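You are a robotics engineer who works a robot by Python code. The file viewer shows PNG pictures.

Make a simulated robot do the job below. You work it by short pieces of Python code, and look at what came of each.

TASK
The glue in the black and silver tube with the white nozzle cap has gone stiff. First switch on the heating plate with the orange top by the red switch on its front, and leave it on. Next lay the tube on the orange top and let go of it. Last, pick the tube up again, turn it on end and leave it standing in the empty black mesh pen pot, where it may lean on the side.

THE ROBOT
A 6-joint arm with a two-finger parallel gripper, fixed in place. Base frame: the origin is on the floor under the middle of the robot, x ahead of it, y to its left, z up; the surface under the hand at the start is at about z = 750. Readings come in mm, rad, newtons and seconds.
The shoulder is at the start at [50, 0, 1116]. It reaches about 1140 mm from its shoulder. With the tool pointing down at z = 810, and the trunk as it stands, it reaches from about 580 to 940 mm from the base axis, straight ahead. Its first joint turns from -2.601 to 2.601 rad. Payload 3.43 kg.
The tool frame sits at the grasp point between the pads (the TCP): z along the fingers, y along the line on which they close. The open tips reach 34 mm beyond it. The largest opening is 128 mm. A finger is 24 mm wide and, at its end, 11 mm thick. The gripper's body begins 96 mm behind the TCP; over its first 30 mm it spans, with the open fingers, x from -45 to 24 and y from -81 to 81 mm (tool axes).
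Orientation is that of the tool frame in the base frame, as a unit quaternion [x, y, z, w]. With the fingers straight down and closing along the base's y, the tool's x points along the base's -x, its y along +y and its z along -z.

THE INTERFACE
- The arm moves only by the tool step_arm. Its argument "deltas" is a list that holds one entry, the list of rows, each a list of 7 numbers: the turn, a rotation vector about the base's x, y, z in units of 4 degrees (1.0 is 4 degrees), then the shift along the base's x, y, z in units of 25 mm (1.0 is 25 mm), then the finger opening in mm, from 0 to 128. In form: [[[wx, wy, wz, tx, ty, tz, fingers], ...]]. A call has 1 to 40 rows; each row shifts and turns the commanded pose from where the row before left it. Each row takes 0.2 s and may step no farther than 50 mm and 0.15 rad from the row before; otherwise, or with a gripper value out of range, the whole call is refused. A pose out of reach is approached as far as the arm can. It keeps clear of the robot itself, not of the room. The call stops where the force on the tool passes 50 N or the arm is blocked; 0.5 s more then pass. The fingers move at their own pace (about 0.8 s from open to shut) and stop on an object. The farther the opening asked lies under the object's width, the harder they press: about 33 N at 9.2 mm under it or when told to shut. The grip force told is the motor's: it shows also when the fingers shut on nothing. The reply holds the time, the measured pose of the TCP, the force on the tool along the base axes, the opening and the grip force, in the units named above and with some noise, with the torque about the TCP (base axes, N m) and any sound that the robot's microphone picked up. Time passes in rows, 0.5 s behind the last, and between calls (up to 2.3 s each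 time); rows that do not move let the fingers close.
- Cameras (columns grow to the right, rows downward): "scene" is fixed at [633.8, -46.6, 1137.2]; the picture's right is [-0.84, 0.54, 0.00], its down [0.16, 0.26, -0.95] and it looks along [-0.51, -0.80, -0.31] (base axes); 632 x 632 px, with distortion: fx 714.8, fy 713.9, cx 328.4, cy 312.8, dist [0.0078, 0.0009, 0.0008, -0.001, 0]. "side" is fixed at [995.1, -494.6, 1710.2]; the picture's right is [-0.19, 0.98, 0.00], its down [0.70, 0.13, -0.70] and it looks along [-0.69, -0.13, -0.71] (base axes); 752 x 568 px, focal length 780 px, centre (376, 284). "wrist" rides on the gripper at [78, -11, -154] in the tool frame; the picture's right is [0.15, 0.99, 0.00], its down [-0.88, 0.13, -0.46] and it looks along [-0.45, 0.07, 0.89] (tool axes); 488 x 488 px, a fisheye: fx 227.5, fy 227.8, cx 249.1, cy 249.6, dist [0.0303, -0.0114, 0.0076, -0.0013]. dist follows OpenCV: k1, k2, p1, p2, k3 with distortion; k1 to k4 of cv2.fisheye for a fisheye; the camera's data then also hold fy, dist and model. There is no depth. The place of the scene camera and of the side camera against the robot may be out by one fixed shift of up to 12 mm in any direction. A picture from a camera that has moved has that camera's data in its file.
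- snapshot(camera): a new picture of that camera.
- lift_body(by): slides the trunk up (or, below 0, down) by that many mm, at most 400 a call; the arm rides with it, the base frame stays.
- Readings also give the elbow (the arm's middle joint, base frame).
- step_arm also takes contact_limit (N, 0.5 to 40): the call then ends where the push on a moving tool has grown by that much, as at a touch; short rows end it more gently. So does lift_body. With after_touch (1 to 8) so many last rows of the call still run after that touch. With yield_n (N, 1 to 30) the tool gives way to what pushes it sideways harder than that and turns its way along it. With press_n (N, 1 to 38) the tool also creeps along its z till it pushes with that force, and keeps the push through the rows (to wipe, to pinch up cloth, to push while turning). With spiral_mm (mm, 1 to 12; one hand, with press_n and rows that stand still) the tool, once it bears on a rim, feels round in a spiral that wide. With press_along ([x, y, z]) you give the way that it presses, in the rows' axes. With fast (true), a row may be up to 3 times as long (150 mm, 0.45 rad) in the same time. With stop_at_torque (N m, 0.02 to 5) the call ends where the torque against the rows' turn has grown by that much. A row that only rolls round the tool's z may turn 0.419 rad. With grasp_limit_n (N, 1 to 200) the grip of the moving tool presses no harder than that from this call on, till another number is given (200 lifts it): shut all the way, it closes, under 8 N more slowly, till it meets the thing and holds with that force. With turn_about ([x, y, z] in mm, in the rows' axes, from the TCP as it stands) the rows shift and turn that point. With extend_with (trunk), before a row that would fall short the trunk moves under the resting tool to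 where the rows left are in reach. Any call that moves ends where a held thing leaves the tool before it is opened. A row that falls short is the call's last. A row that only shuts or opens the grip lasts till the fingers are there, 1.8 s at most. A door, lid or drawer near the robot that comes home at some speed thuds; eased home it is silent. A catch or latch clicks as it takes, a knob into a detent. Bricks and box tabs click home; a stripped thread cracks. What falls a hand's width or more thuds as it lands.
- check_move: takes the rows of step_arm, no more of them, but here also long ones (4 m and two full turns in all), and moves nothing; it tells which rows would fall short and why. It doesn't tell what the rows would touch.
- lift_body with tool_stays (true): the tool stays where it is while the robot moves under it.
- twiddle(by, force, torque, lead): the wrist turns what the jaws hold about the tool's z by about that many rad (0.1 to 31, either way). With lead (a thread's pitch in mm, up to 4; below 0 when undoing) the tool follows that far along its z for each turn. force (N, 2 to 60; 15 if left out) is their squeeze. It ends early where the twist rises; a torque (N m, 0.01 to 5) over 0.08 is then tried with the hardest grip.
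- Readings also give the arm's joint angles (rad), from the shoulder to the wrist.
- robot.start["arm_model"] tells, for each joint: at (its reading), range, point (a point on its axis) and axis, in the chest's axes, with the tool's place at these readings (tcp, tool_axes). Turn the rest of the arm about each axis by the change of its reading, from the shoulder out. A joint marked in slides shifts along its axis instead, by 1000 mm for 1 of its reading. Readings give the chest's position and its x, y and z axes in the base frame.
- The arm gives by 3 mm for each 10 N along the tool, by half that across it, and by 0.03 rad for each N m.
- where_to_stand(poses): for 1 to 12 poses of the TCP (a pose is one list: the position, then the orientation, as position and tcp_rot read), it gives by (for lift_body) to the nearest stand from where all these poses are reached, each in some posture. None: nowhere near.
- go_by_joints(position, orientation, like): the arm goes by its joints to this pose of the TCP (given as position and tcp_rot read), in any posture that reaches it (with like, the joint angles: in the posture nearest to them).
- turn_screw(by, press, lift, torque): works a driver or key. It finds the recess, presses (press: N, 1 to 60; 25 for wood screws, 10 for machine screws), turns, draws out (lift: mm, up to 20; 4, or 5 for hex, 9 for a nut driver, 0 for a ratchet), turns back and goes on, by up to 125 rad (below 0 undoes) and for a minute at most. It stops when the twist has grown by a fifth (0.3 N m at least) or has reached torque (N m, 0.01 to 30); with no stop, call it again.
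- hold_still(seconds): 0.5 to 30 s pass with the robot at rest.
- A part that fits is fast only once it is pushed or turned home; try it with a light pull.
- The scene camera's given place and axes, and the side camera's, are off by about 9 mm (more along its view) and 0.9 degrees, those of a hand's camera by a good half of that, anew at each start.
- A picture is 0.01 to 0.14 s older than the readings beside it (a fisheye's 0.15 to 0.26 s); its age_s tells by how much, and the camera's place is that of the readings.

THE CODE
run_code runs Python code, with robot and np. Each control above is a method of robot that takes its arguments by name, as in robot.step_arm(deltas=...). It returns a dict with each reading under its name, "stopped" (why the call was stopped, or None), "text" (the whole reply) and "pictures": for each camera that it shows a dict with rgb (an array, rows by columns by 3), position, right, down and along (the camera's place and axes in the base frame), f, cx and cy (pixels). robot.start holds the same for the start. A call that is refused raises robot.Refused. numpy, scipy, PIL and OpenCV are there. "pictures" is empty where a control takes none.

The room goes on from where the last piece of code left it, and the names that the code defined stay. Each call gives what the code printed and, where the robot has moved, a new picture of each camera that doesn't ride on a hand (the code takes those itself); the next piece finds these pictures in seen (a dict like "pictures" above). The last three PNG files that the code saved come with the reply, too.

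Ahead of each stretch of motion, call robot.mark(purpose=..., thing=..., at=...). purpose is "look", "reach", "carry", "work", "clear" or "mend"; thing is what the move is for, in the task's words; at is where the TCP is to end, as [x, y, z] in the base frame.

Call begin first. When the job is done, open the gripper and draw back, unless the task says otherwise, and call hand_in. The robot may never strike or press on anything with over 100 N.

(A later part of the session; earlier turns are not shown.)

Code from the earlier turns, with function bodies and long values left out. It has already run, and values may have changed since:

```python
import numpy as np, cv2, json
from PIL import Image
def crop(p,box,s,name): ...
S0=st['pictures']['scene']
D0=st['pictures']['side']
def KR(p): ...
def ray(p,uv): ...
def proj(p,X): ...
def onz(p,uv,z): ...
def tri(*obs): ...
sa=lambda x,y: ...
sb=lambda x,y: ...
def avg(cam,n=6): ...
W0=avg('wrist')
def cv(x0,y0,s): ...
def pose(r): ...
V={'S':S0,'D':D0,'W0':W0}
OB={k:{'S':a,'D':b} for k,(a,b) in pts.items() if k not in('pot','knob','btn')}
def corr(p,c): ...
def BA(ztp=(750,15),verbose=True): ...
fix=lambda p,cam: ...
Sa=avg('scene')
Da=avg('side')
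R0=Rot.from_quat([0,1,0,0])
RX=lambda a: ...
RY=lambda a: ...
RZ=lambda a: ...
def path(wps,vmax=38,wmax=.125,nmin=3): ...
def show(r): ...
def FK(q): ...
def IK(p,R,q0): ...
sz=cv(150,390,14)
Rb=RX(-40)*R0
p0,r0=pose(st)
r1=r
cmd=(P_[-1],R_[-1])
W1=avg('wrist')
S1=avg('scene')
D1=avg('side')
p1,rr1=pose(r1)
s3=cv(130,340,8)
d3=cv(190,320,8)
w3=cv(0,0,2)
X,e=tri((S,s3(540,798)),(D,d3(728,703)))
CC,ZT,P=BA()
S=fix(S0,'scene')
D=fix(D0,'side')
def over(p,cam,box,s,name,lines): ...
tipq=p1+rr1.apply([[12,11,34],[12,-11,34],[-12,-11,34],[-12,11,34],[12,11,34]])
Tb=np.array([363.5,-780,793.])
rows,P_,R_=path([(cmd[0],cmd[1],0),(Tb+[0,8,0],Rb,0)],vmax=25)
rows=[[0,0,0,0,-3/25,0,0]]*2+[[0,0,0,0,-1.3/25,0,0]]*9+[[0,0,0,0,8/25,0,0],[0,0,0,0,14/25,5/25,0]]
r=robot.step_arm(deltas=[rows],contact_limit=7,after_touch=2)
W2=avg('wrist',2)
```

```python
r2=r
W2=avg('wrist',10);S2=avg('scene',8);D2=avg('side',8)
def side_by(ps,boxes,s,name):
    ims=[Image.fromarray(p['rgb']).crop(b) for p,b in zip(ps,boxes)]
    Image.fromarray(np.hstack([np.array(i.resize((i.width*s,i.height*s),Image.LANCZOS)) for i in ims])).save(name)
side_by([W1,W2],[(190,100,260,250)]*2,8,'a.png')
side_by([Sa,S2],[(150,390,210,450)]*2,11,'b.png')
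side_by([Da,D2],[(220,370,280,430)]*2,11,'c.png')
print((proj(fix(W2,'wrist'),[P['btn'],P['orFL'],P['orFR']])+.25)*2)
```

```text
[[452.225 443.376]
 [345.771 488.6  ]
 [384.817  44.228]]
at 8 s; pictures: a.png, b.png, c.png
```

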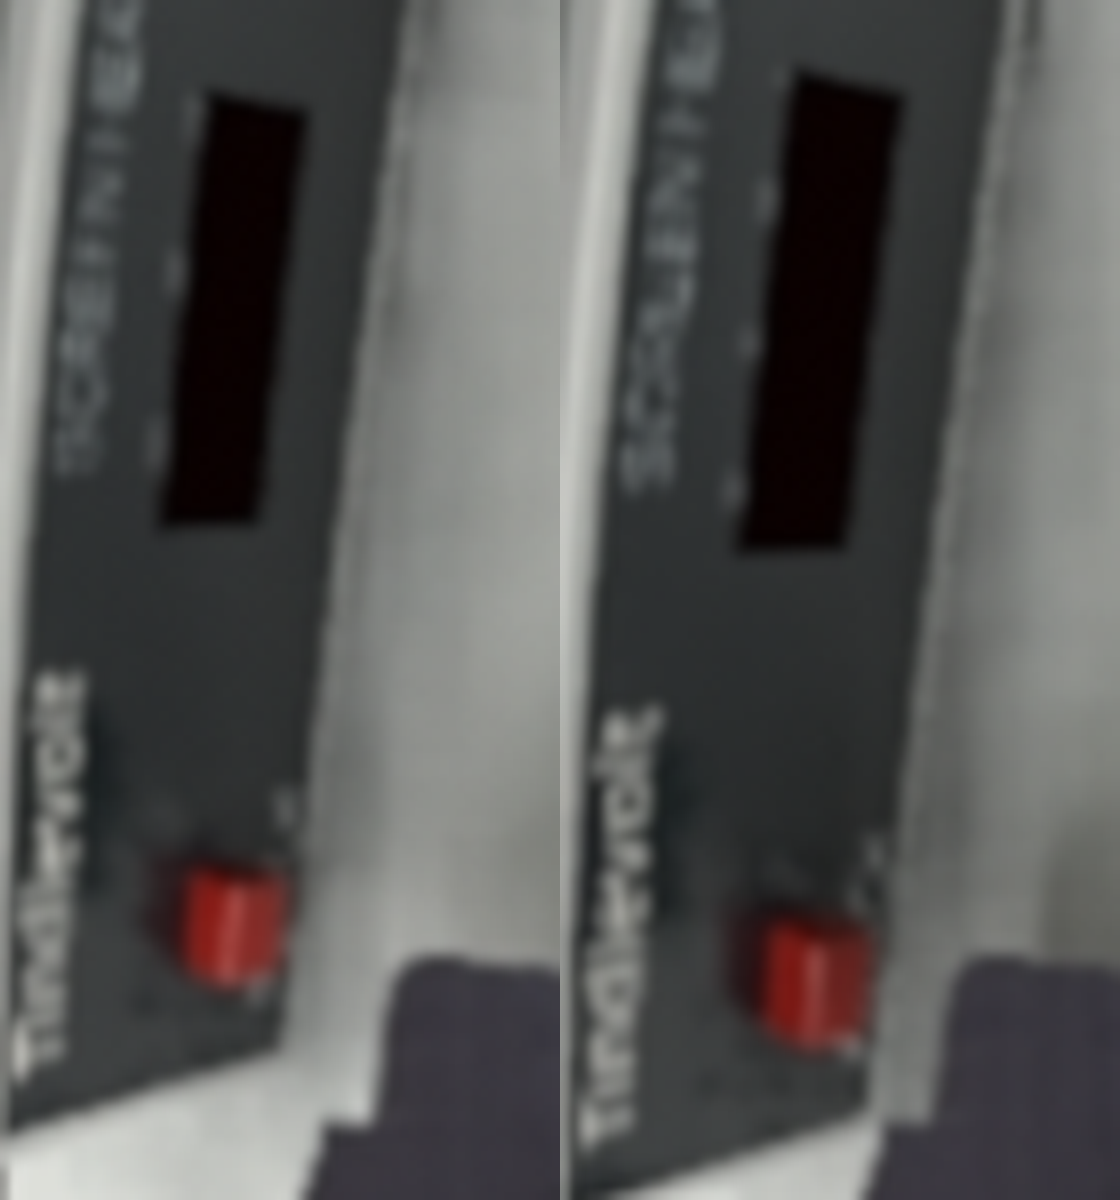

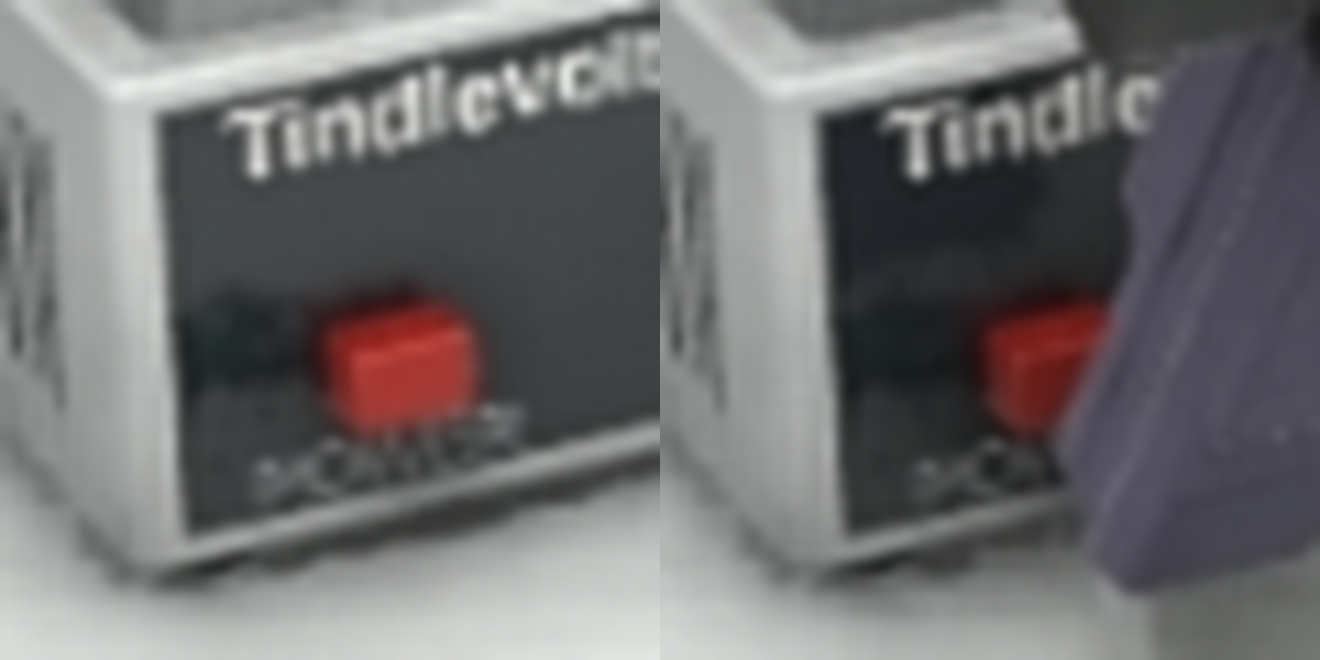

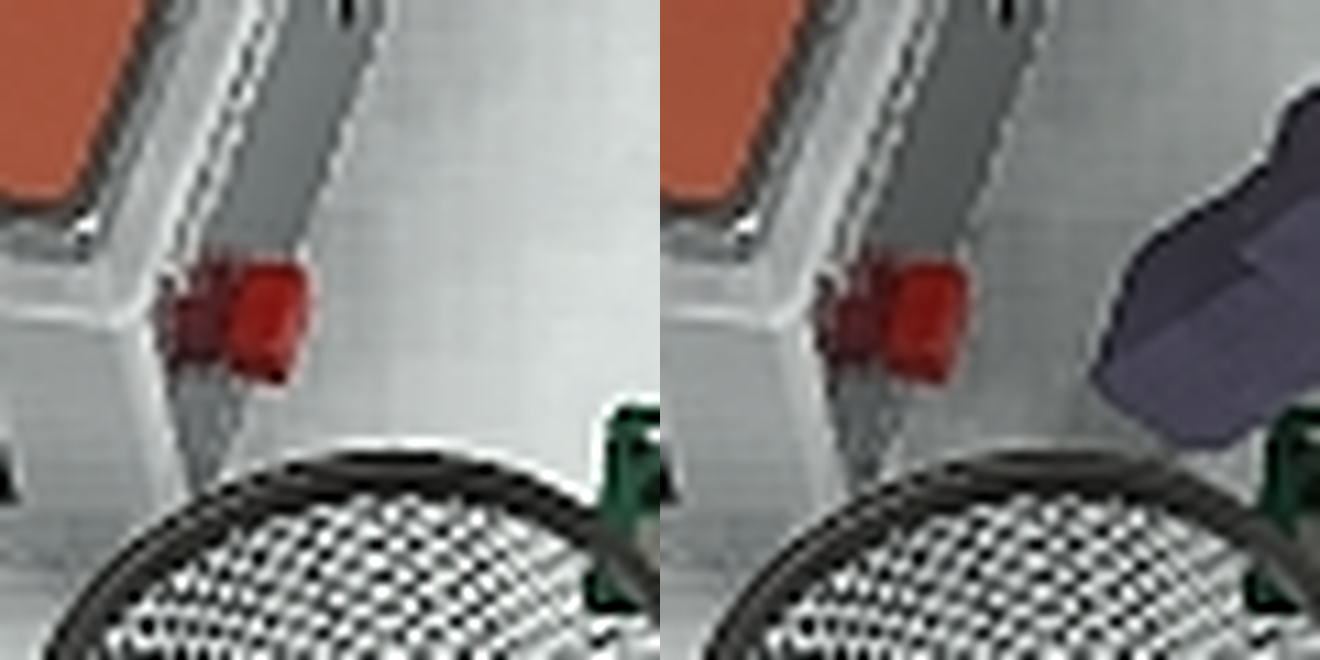

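```python
robot.mark(purpose='work',thing='red switch of the heating plate with the orange top',at=[364,-786,793])
rows=[[0,0,0,-.2/25,-4.6/25,-1.3/25,0]]*4+[[0,0,0,0,-1.3/25,0,0]]*11
r=robot.step_arm(deltas=[rows],contact_limit=14);print(r['text']);r3=r
W3=avg('wrist',3);D3=avg('side',3);S3=avg('scene',3)
side_by([W2,W3],[(190,100,280,260)]*2,7,'a.png')
side_by([Da,D3],[(220,370,280,430)]*2,11,'c.png')
```

```text
t: 11.7
position: [365.1, -786.2, 792.6]
tcp_rot: [0.001, 0.941, -0.337, 0.0]
ft_force: [1.3, 10.4, 1.0]
torque: [0.19, 0.04, -0.01]
width: 0.0
gripper_force: 25.5
joint angles: [1.107, 1.386, 0.0, 0.197, -0.412, -0.796, -0.904]
elbow: [321.7, -544.9, 1003.7]
joints allow a turn about the tool's z of: [3.84, -2.094]
trunk travel left (down, up): [-591.0, 119.0]
chest position: [-0.1, 0.4, 1114.8]
chest axes: [[1.0, -0.0002, 0.0001], [0.0002, 1.0, -0.0005], [-0.0001, 0.0005, 1.0]]
at 12 s; pictures: scene, side, a.png, c.png
```

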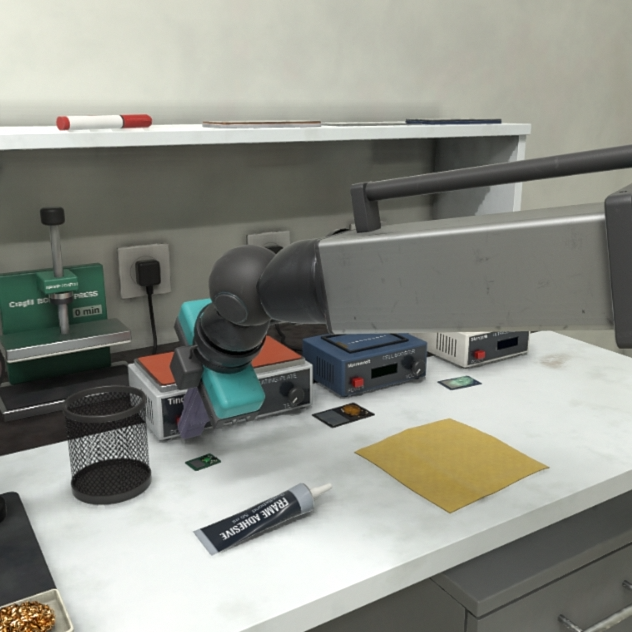

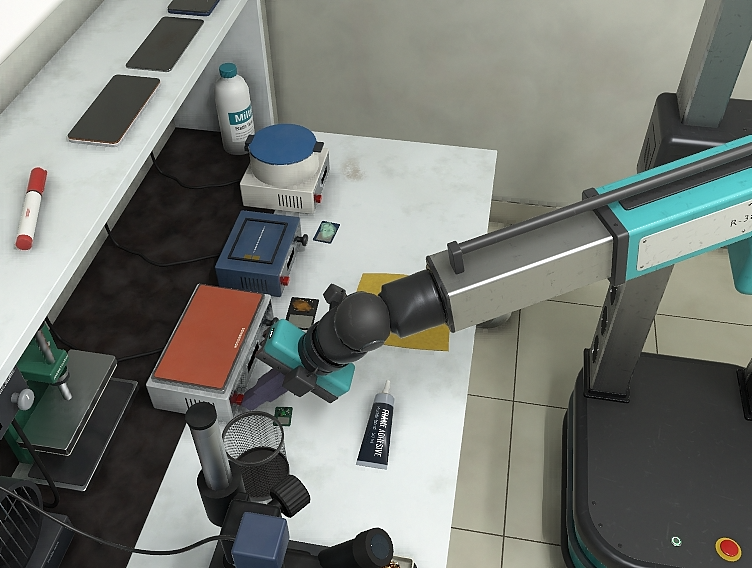

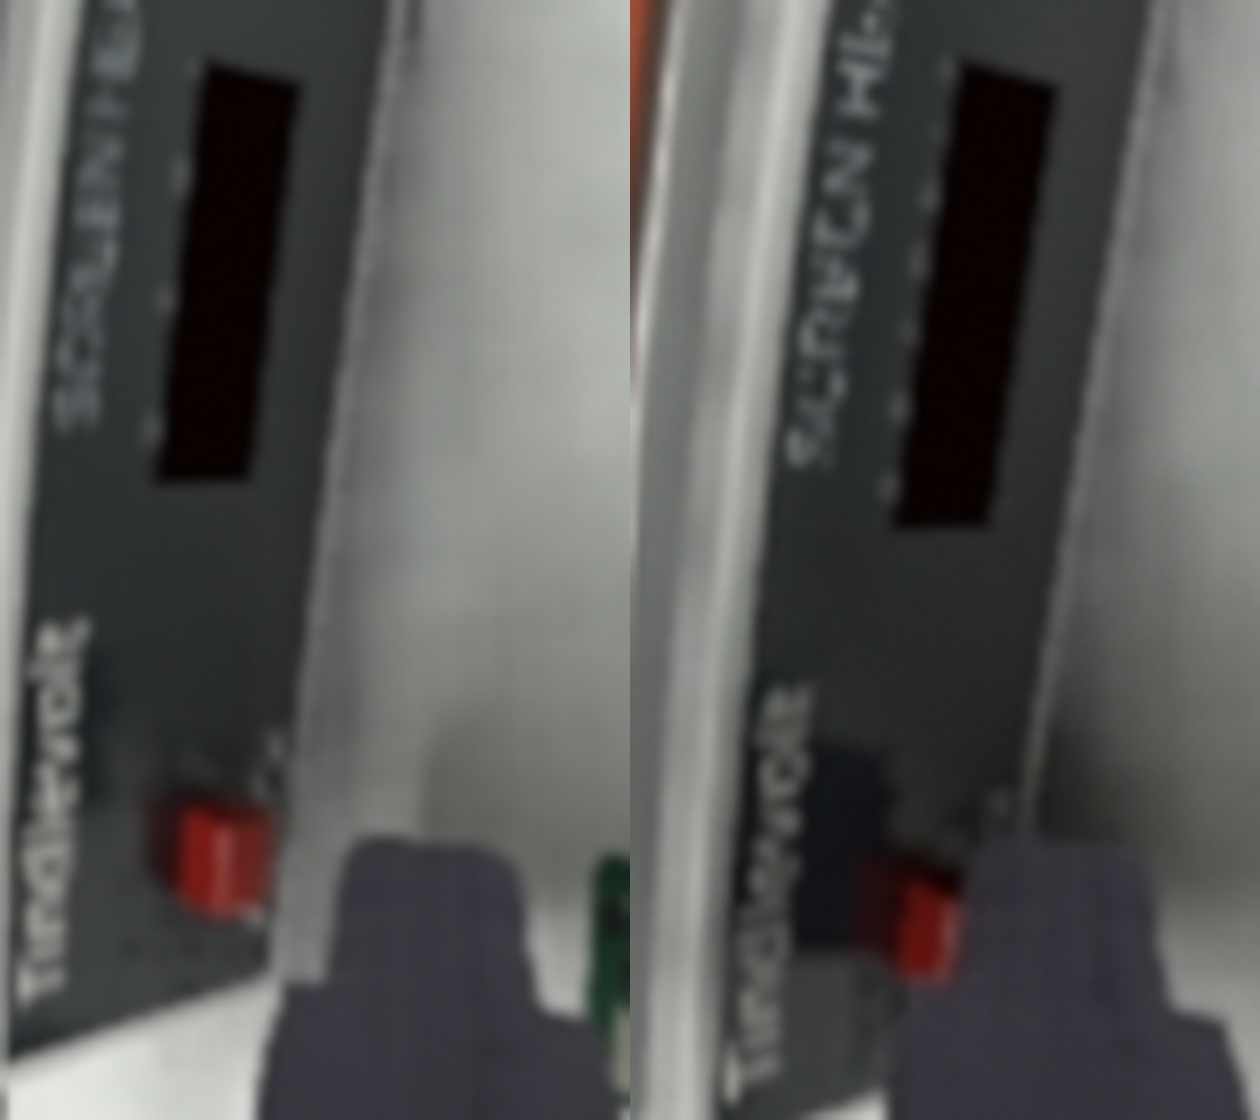

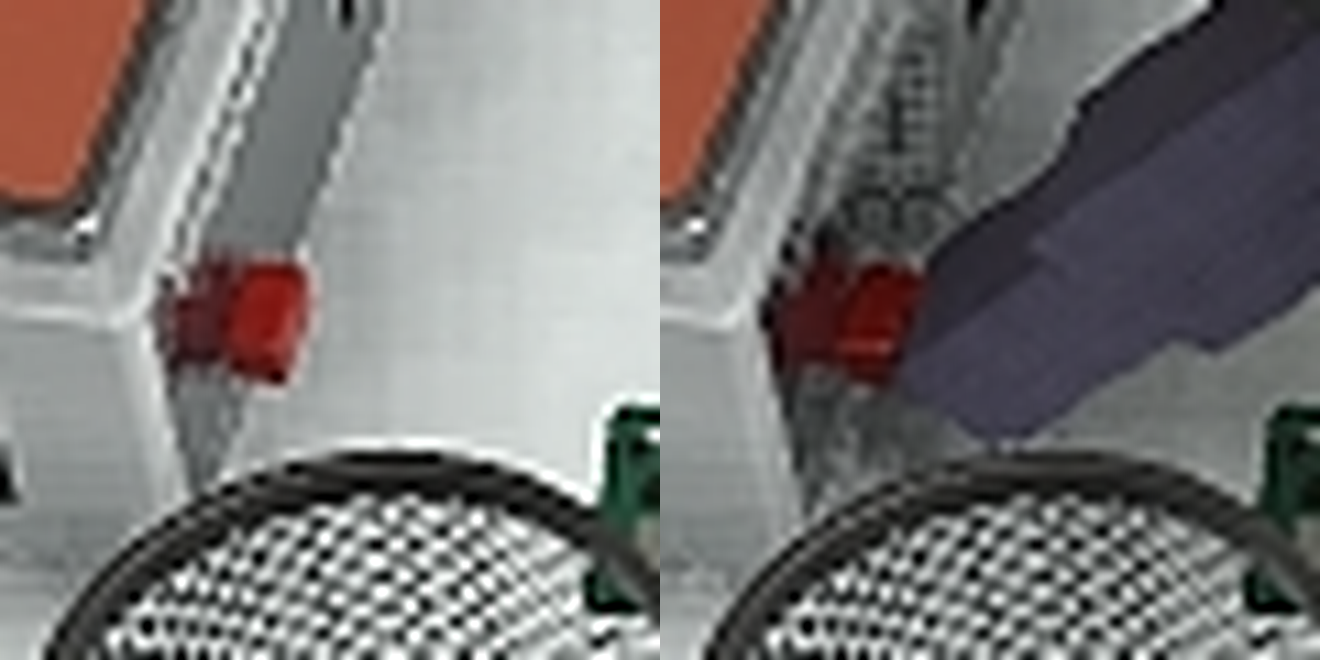

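```python
def tile(items,s,name,h=14,g=0.7):
    out=[]
    for p,(u,v) in items:
        a=np.array(Image.fromarray(p['rgb']).crop((u-h,v-h,u+h,v+h)).resize((2*h*s,2*h*s),Image.LANCZOS))
        out.append((255*(a/255.)**g).astype(np.uint8))
    n=len(out)//2
    Image.fromarray(np.vstack([np.hstack(out[:n]),np.hstack(out[n:])])).save(name)
tile([(Sa,(186,423)),(Sa,(358,382)),(Sa,(480,355)),(Da,(243,399)),(Da,(285,281)),(Da,(318,199))],16,'a.png')
tile([(W0,(143,174)),(W1,(218,215)),(W2,(222,222)),(W3,(233,232)),(S3,(184,422)),(D3,(240,399))],16,'b.png')
def gray(p):
    q=dict(p);g=cv2.cvtColor(p['rgb'],cv2.COLOR_RGB2GRAY).astype(float);q['rgb']=np.dstack([np.clip((g-20)*2.2,0,255).astype(np.uint8)]*3);return q
tile([(gray(Sa),(186,423)),(gray(W1),(218,215)),(gray(W2),(222,222)),(gray(Da),(243,399)),(gray(Da),(285,281)),(gray(Da),(318,199))],16,'c.png',g=1)
```

```text
at 12 s; pictures: a.png, b.png, c.png
```

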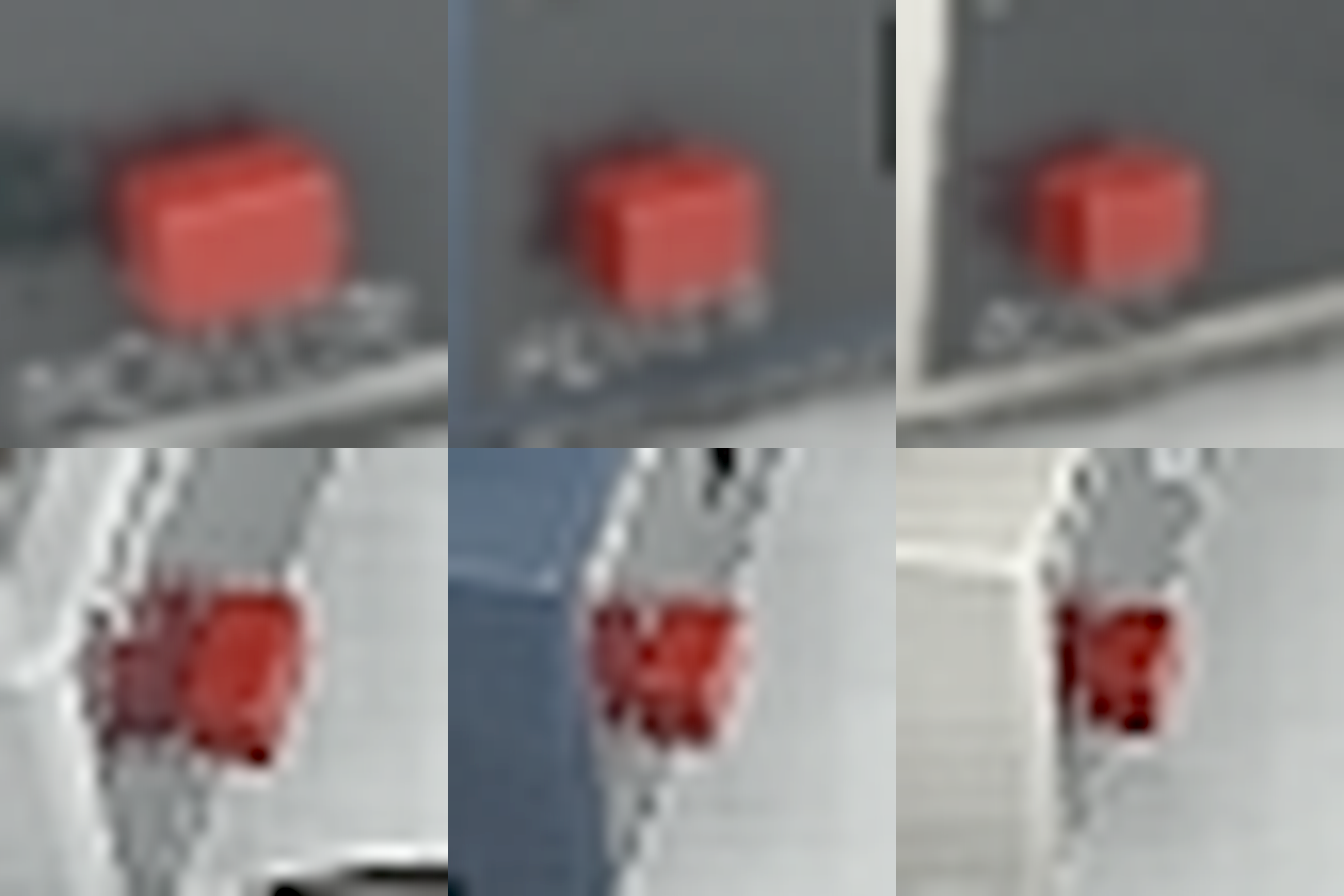

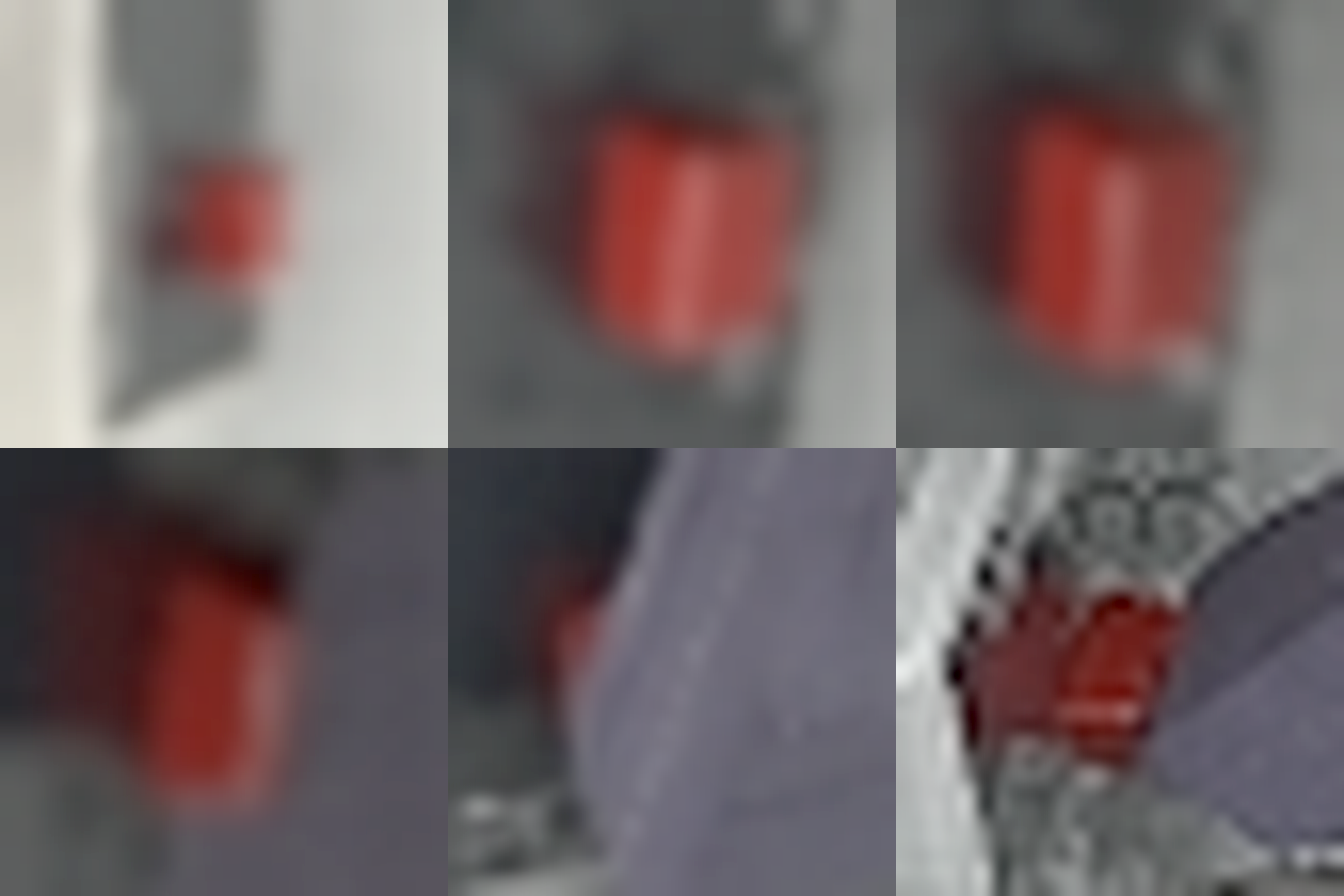

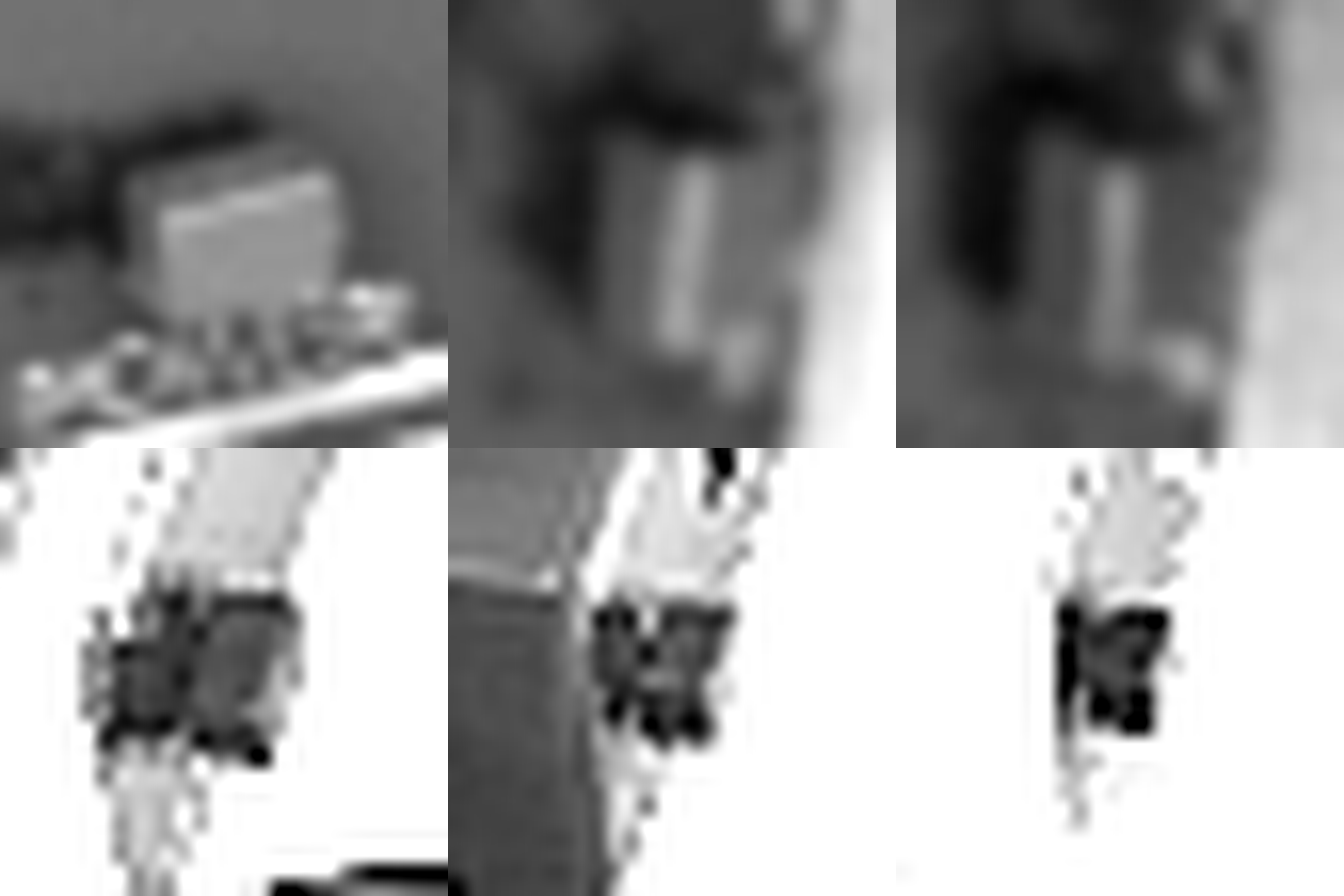

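```python
def ormask(p):
    a=p['rgb'].astype(float);return np.clip((a[...,0]-a[...,2])/ (a[...,0]+a[...,2]+40),0,1)
def corners(p,cam,guess):
    # edge points of the orange top, as rays laid on z=820.2
    c=fix(p,cam);m=ormask(p).astype(np.float32);E=[]
    g=np.array(guess);cen=g.mean(0)
    for i in range(4):
        a,b=g[i],g[(i+1)%4];t=(b-a)/np.linalg.norm(b-a);n=np.array([t[1],-t[0],0]);n*=np.sign(n@(a-cen));L=[]
        for s in np.linspace(.1,.9,25):
            o=np.linspace(-12,12,97);Q=a+(b-a)*s+o[:,None]*n;uv=proj(c,Q).astype(np.float32)
            v=cv2.remap(m,uv[None,:,0].copy(),uv[None,:,1].copy(),cv2.INTER_LINEAR)[0]
            if v[:8].mean()<.25: continue
            k=np.argmax(v<v[:8].mean()/2);L.append(Q[k])
        E.append(np.array(L))
    return E
G=[P[k] for k in('orFL','orFR','orBR','orBL')]
for nm,p,cam in[('Da',Da,'side'),('D2',D2,'side'),('D3',D3,'side'),('W1',W1,'wrist'),('W2',W2,'wrist'),('W3',W3,'wrist')]:
    E=corners(p,cam,G)
    print(nm,'front',np.polyfit(E[0][:,0]-362,E[0][:,1],1),'back',np.polyfit(E[2][:,0]-362,E[2][:,1],1),'x',np.median(E[1][:,0]).round(1),np.median(E[3][:,0]).round(1))
W3=avg('wrist',10);D3=avg('side',8)
def rect(p,cam,o,ex,ey,nx,ny,s):
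    gx,gy=np.meshgrid(np.arange(nx*s)/s,np.arange(ny*s)/s)
    Q=np.array(o)+gx.reshape(-1,1)*ex+gy.reshape(-1,1)*ey
    uv=proj(fix(p,cam),Q).astype(np.float32).reshape(ny*s,nx*s,2)
    return cv2.remap(p['rgb'],uv[...,0].copy(),uv[...,1].copy(),cv2.INTER_CUBIC)
ex=np.array([1.,0,0]);ey=np.array([0,1.,0]);ez=np.array([0,0,1.])
ims=[rect(p,c,[347,-840,779],ey,ex,45,30,10) for p,c in[(W1,'wrist'),(W2,'wrist'),(W3,'wrist'),(Da,'side'),(D2,'side'),(D3,'side')]]
for im in ims:
    for k in range(0,450,50): im[:15,k]=255;im[-15:,k]=255
a=np.hstack([np.vstack(ims[:3]),np.vstack(ims[3:])]);Image.fromarray((255*(a/255)**.7).astype(np.uint8)).save('a.png')
crop(W3,(0,0,488,488),2,'b.png')
```

```text
Da front [  -0.001 -829.781] back [   0.001 -933.539] x 192.1 382.0
D2 front [  -0.001 -829.819] back [   0.001 -933.578] x 192.2 382.0
D3 front [  -0.032 -833.354] back [  -0.028 -939.227] x 192.3 381.6
W1 front [  -0.008 -827.385] back [  -0.019 -941.005] x 191.8 383.1
W2 front [  -0.005 -828.796] back [  -0.016 -943.202] x 192.3 385.3
W3 front [  -0.025 -834.675] back [   0.199 -912.937] x 192.3 385.5
at 12 s; pictures: a.png, b.png
```

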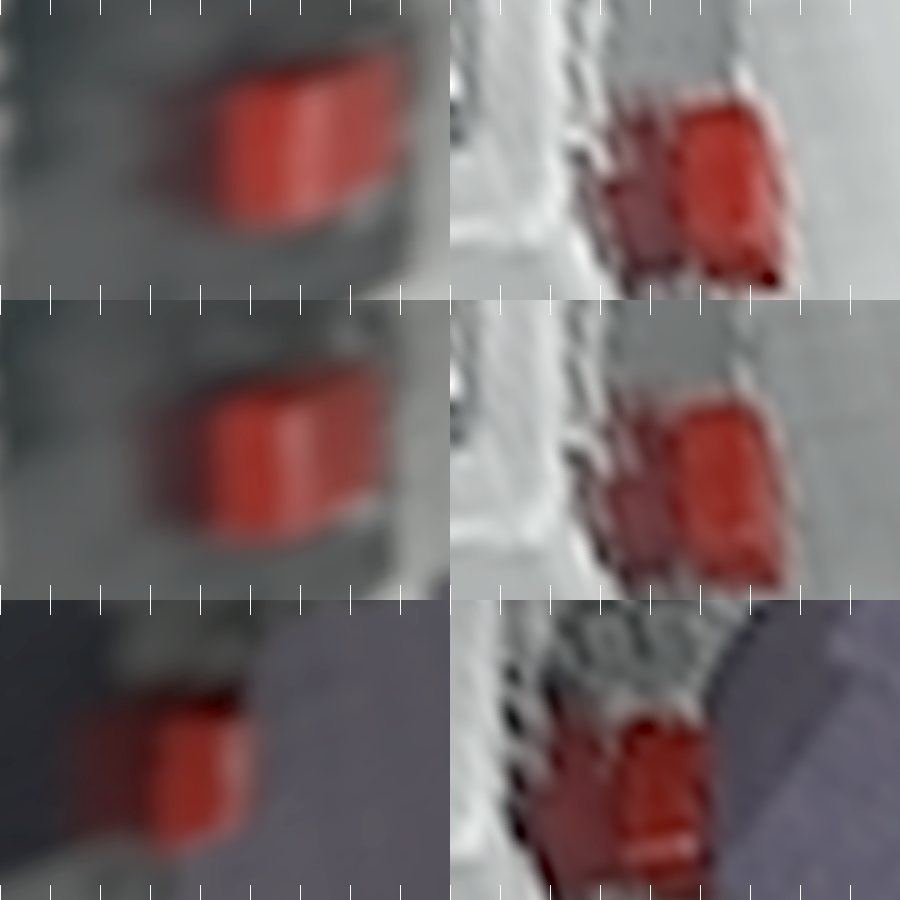

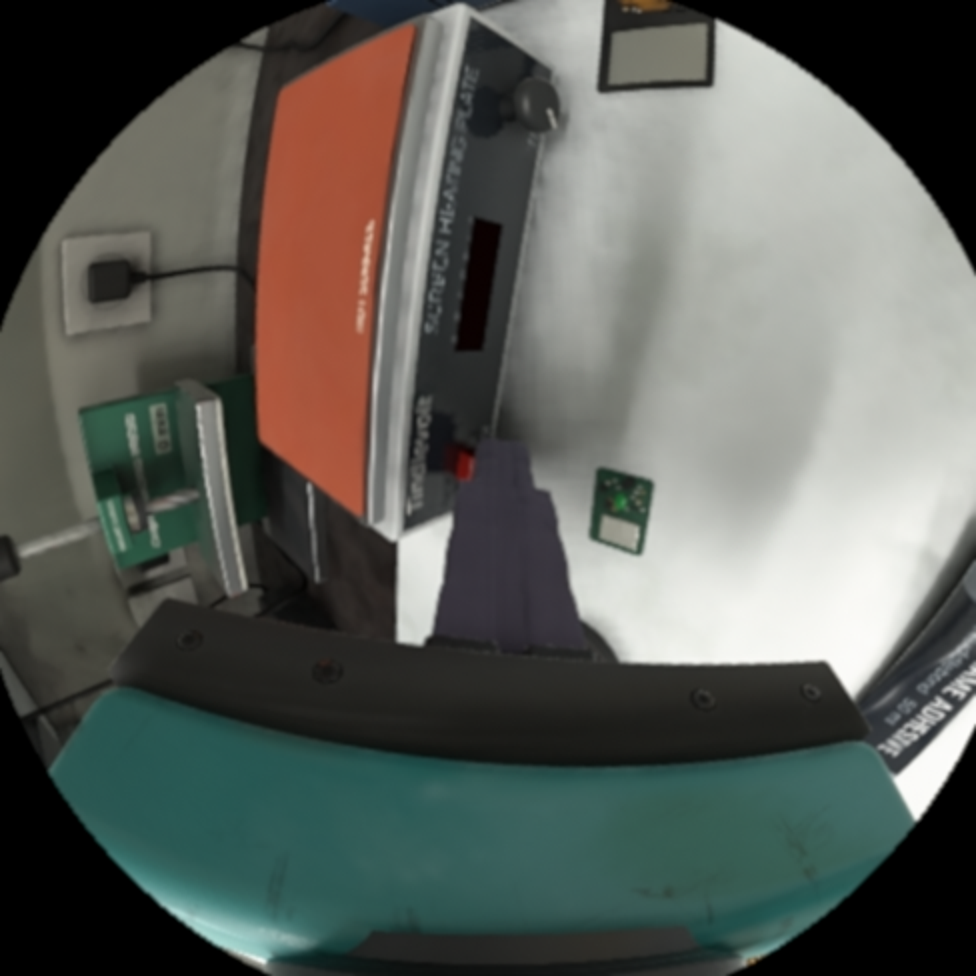

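```python
r=robot.hold_still(seconds=0.5);print(r['text'])
x=robot.snapshot(camera='wrist');print(x.keys())
x=robot.check_move(deltas=[[[0,0,0,0,0.1,0,0]]]);print(x.keys(),x['text'])
W4=avg('wrist',6)
side_by([W3,W4],[(190,100,280,260)]*2,7,'a.png')
```

```text
t: 12.2
position: [365.1, -786.2, 792.6]
tcp_rot: [0.0, 0.941, -0.338, -0.001]
ft_force: [2.1, 8.5, -1.3]
mean force: [1.25, 9.07, 0.24]
torque: [0.18, -0.02, -0.01]
width: 0.0
gripper_force: 25.8
joint angles: [1.107, 1.386, 0.0, 0.197, -0.412, -0.796, -0.904]
elbow: [322.9, -541.5, 999.5]
trunk travel left (down, up): [-591.0, 119.0]
chest position: [-0.1, 0.4, 1114.8]
chest axes: [[1.0, -0.0002, 0.0001], [0.0002, 1.0, -0.0005], [-0.0001, 0.0005, 1.0]]
dict_keys(['stopped', 'text', 'taken', 'pictures'])
dict_keys(['stopped', 'text', 'every row is in reach', 'pictures']) every row is in reach
at 12 s; pictures: scene, side, a.png
```

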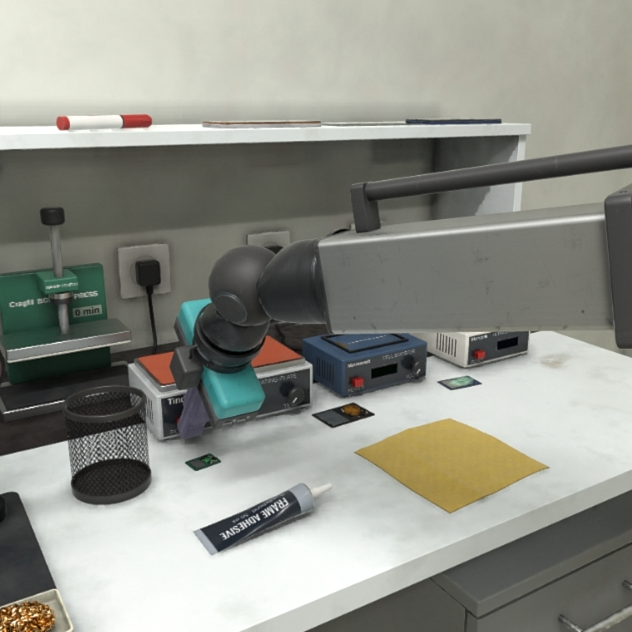

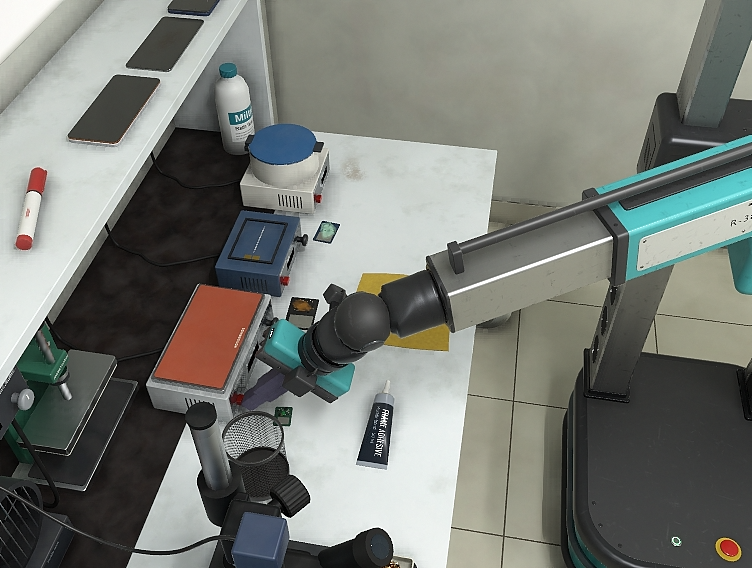

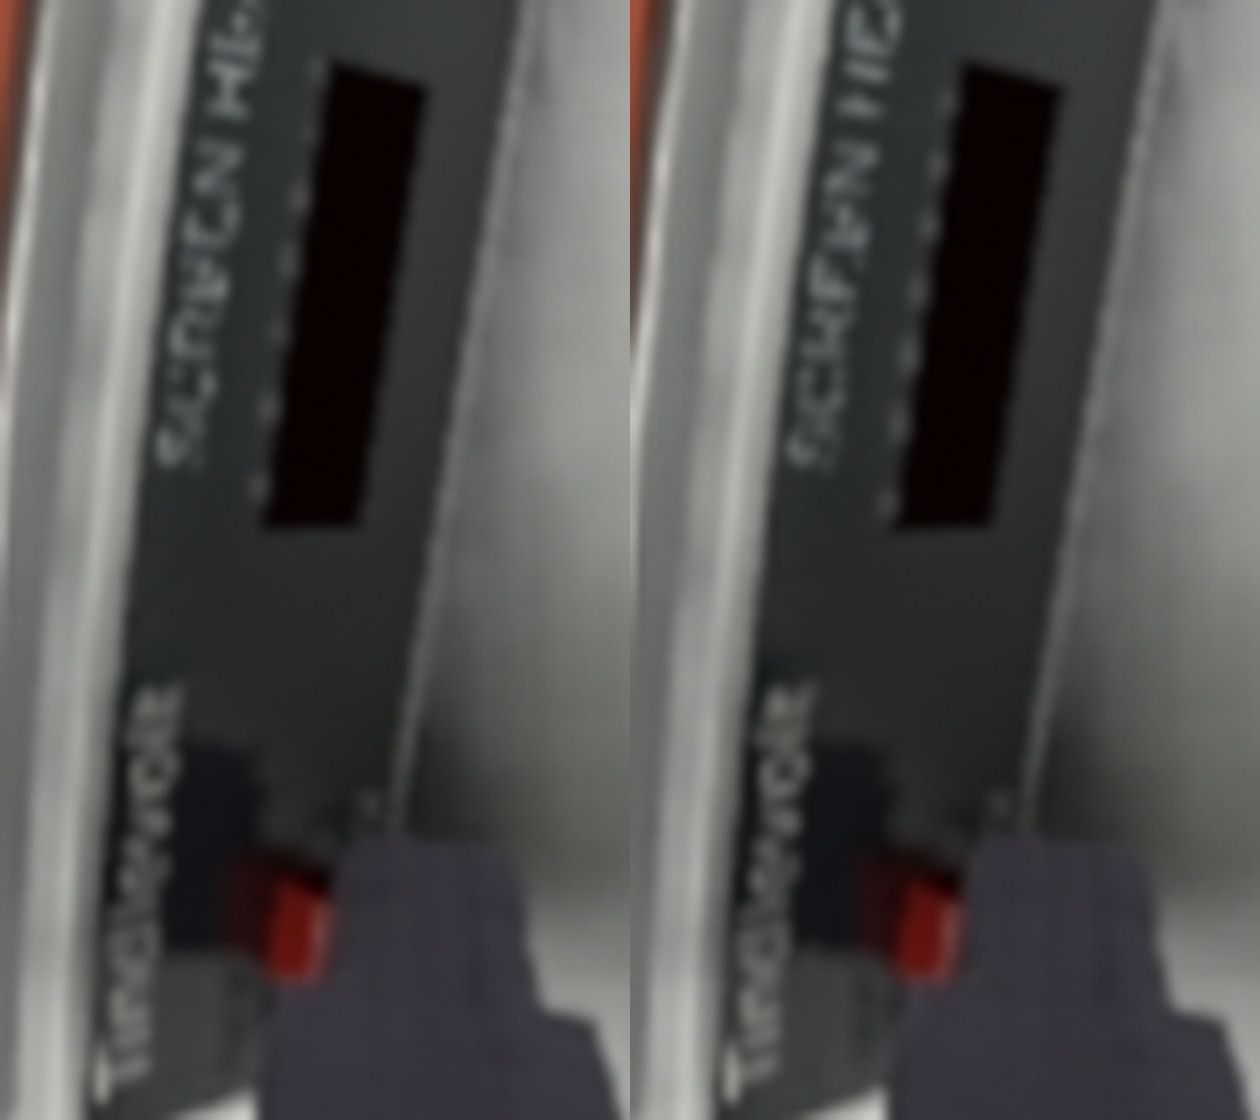

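```python
robot.mark(purpose='work',thing='red switch of the heating plate with the orange top',at=[365,-786,797])
r=robot.step_arm(deltas=[[[0,0,0,0,0,1.5/25,0]]*3+[[0]*7]*2]);print(r['text'])
W5=avg('wrist',6);D5=avg('side',4)
side_by([W4,W5],[(190,100,280,260)]*2,7,'a.png')
side_by([D3,D5],[(220,370,280,430)]*2,11,'c.png')
```

```text
t: 13.3
position: [364.5, -786.9, 797.7]
tcp_rot: [0.001, 0.941, -0.338, -0.001]
ft_force: [1.1, 8.6, -0.4]
mean force: [2.25, 7.89, -0.34]
torque: [0.16, -0.05, 0.03]
width: 0.0
gripper_force: 25.9
joint angles: [1.107, 1.391, 0.0, 0.197, -0.408, -0.799, -0.909]
elbow: [320.5, -542.8, 1007.9]
joints allow a turn about the tool's z of: [3.84, -2.094]
trunk travel left (down, up): [-591.0, 119.0]
chest position: [0.0, 0.3, 1114.8]
chest axes: [[1.0, -0.0002, 0.0], [0.0002, 1.0, -0.0004], [0.0, 0.0004, 1.0]]
at 13 s; pictures: scene, side, a.png, c.png
```

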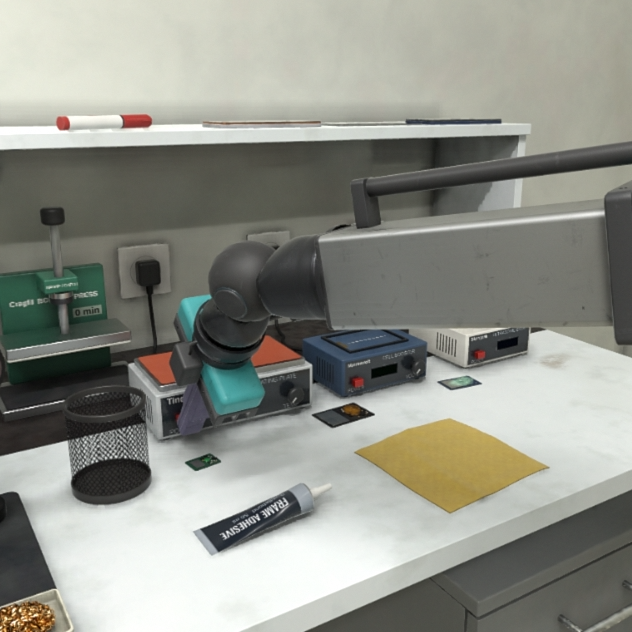

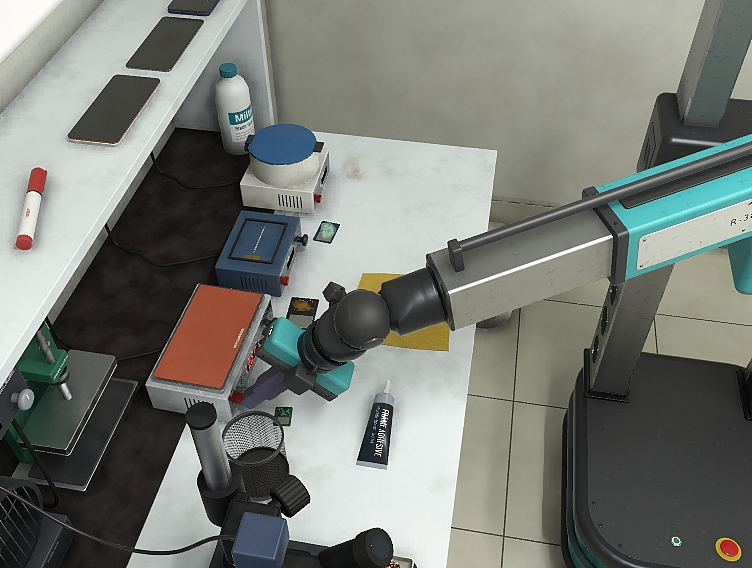

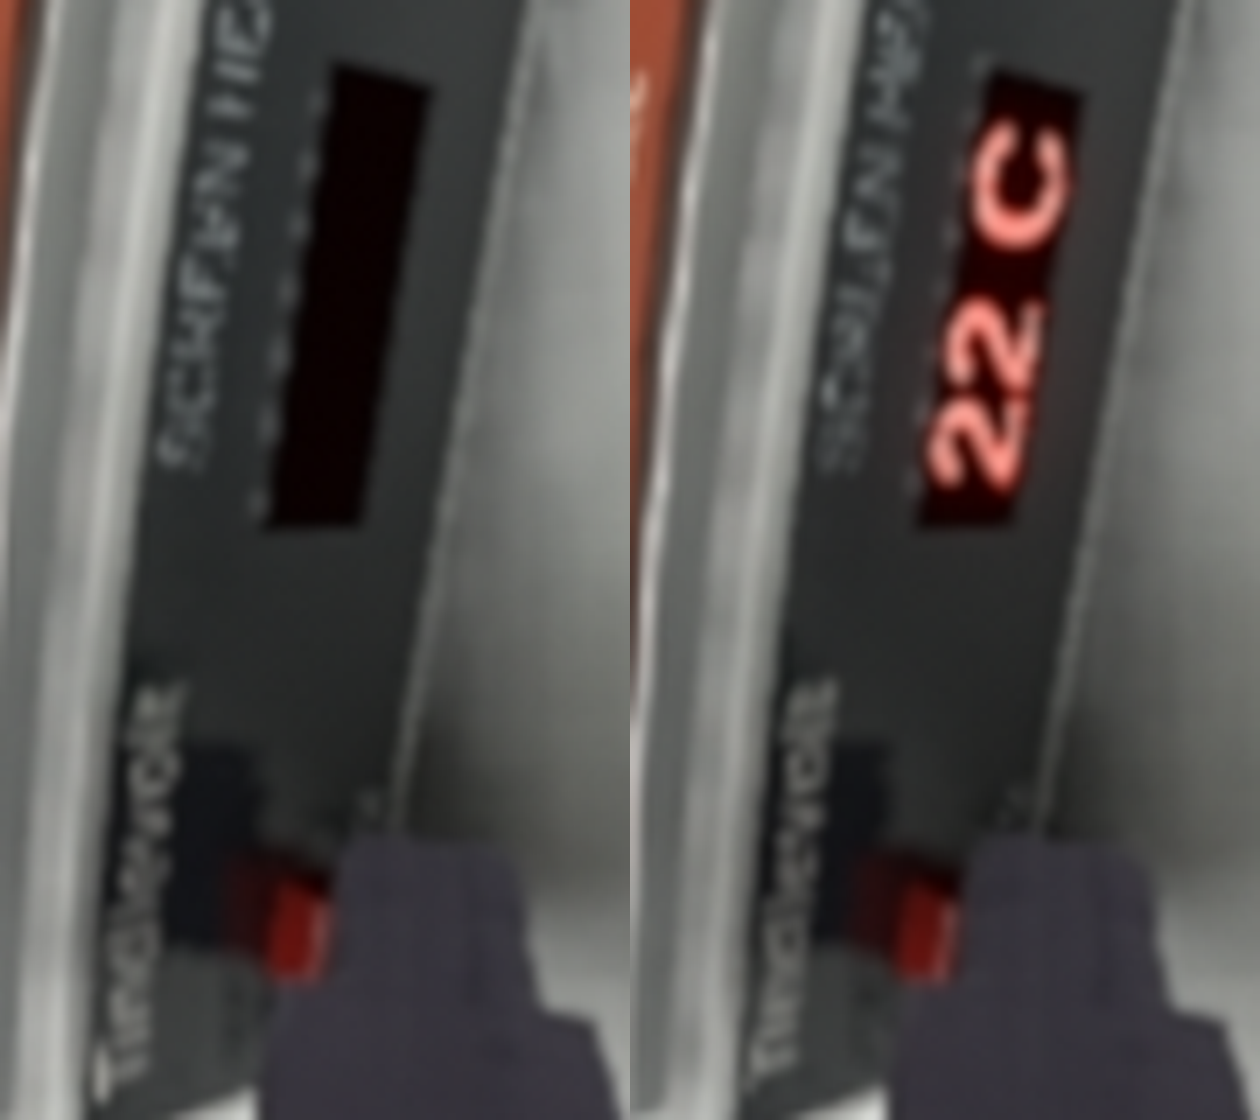

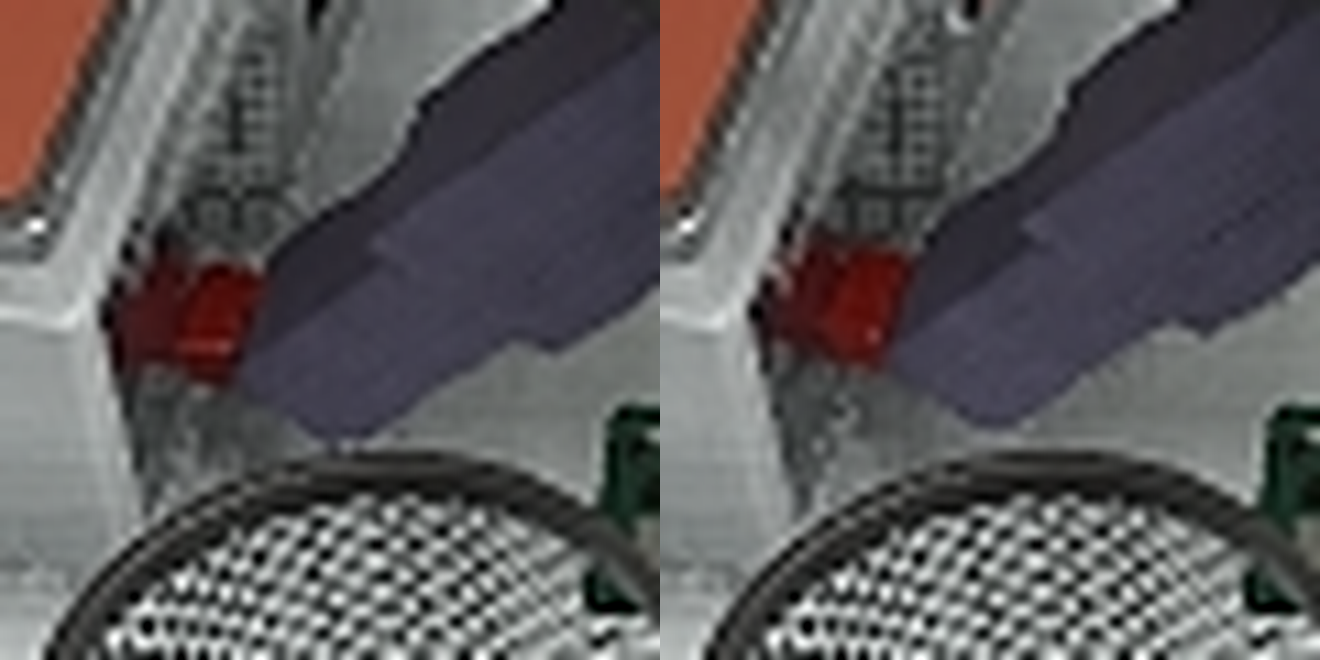

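```python
robot.mark(purpose='work',thing='red switch of the heating plate with the orange top',at=[365,-787,802])
r=robot.step_arm(deltas=[[[0,0,0,0,0,1.25/25,0]]*4+[[0]*7]*2],contact_limit=3.5);print(r['text'])
W6=avg('wrist',6);D6=avg('side',4)
side_by([W5,W6],[(190,100,280,260)]*2,7,'a.png')
# tube model
s4=cv(185,470,8)
cr=(P['crimp1']+P['crimp2'])/2;nT=P['tip']-cr;LT=np.linalg.norm(nT);nT/=LT;print(cr,nT,LT,np.degrees(np.arcsin(nT[2])))
def tube_lines(cr,n,side,sh=113,rad=14.3):
    side=side-n*(side@n);side/=np.linalg.norm(side);up=np.cross(side,n);L=[];th=np.linspace(0,2*np.pi,40)
    for s in(sh,sh-13,60):
        f=(s-7)/(sh-7);L.append(cr+n*s+np.outer(np.cos(th),side)*(22+(rad-22)*f)+np.outer(np.sin(th),up)*rad*f)
    L+=[np.array([cr+22*side,cr-22*side]),np.array([cr,cr+n*LT])]
    return L
TL=tube_lines(cr,nT,ey.copy())
over(Sa,'scene',(185,470,345,565),8,'b.png',TL);over(W1,'wrist',(370,190,488,350),7,'c.png',TL)
```

```text
t: 14.7
position: [365.0, -787.8, 802.1]
tcp_rot: [0.0, 0.941, -0.338, -0.001]
ft_force: [1.2, 8.0, -1.0]
mean force: [1.61, 7.34, -1.11]
torque: [0.18, -0.04, 0.04]
width: 0.0
gripper_force: 25.7
joint angles: [1.107, 1.396, 0.0, 0.195, -0.407, -0.805, -0.911]
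elbow: [320.3, -543.7, 1007.8]
joints allow a turn about the tool's z of: [3.84, -2.094]
trunk travel left (down, up): [-591.0, 119.0]
chest position: [0.0, 0.2, 1114.7]
chest axes: [[1.0, -0.0001, 0.0], [0.0001, 1.0, -0.0004], [0.0, 0.0004, 1.0]]
heard: click
[ 428.084 -610.96   750.752] [-0.993  0.001  0.118] 141.04499506298413 6.788712834034096
at 15 s; pictures: scene, side, a.png, b.png, c.png
```

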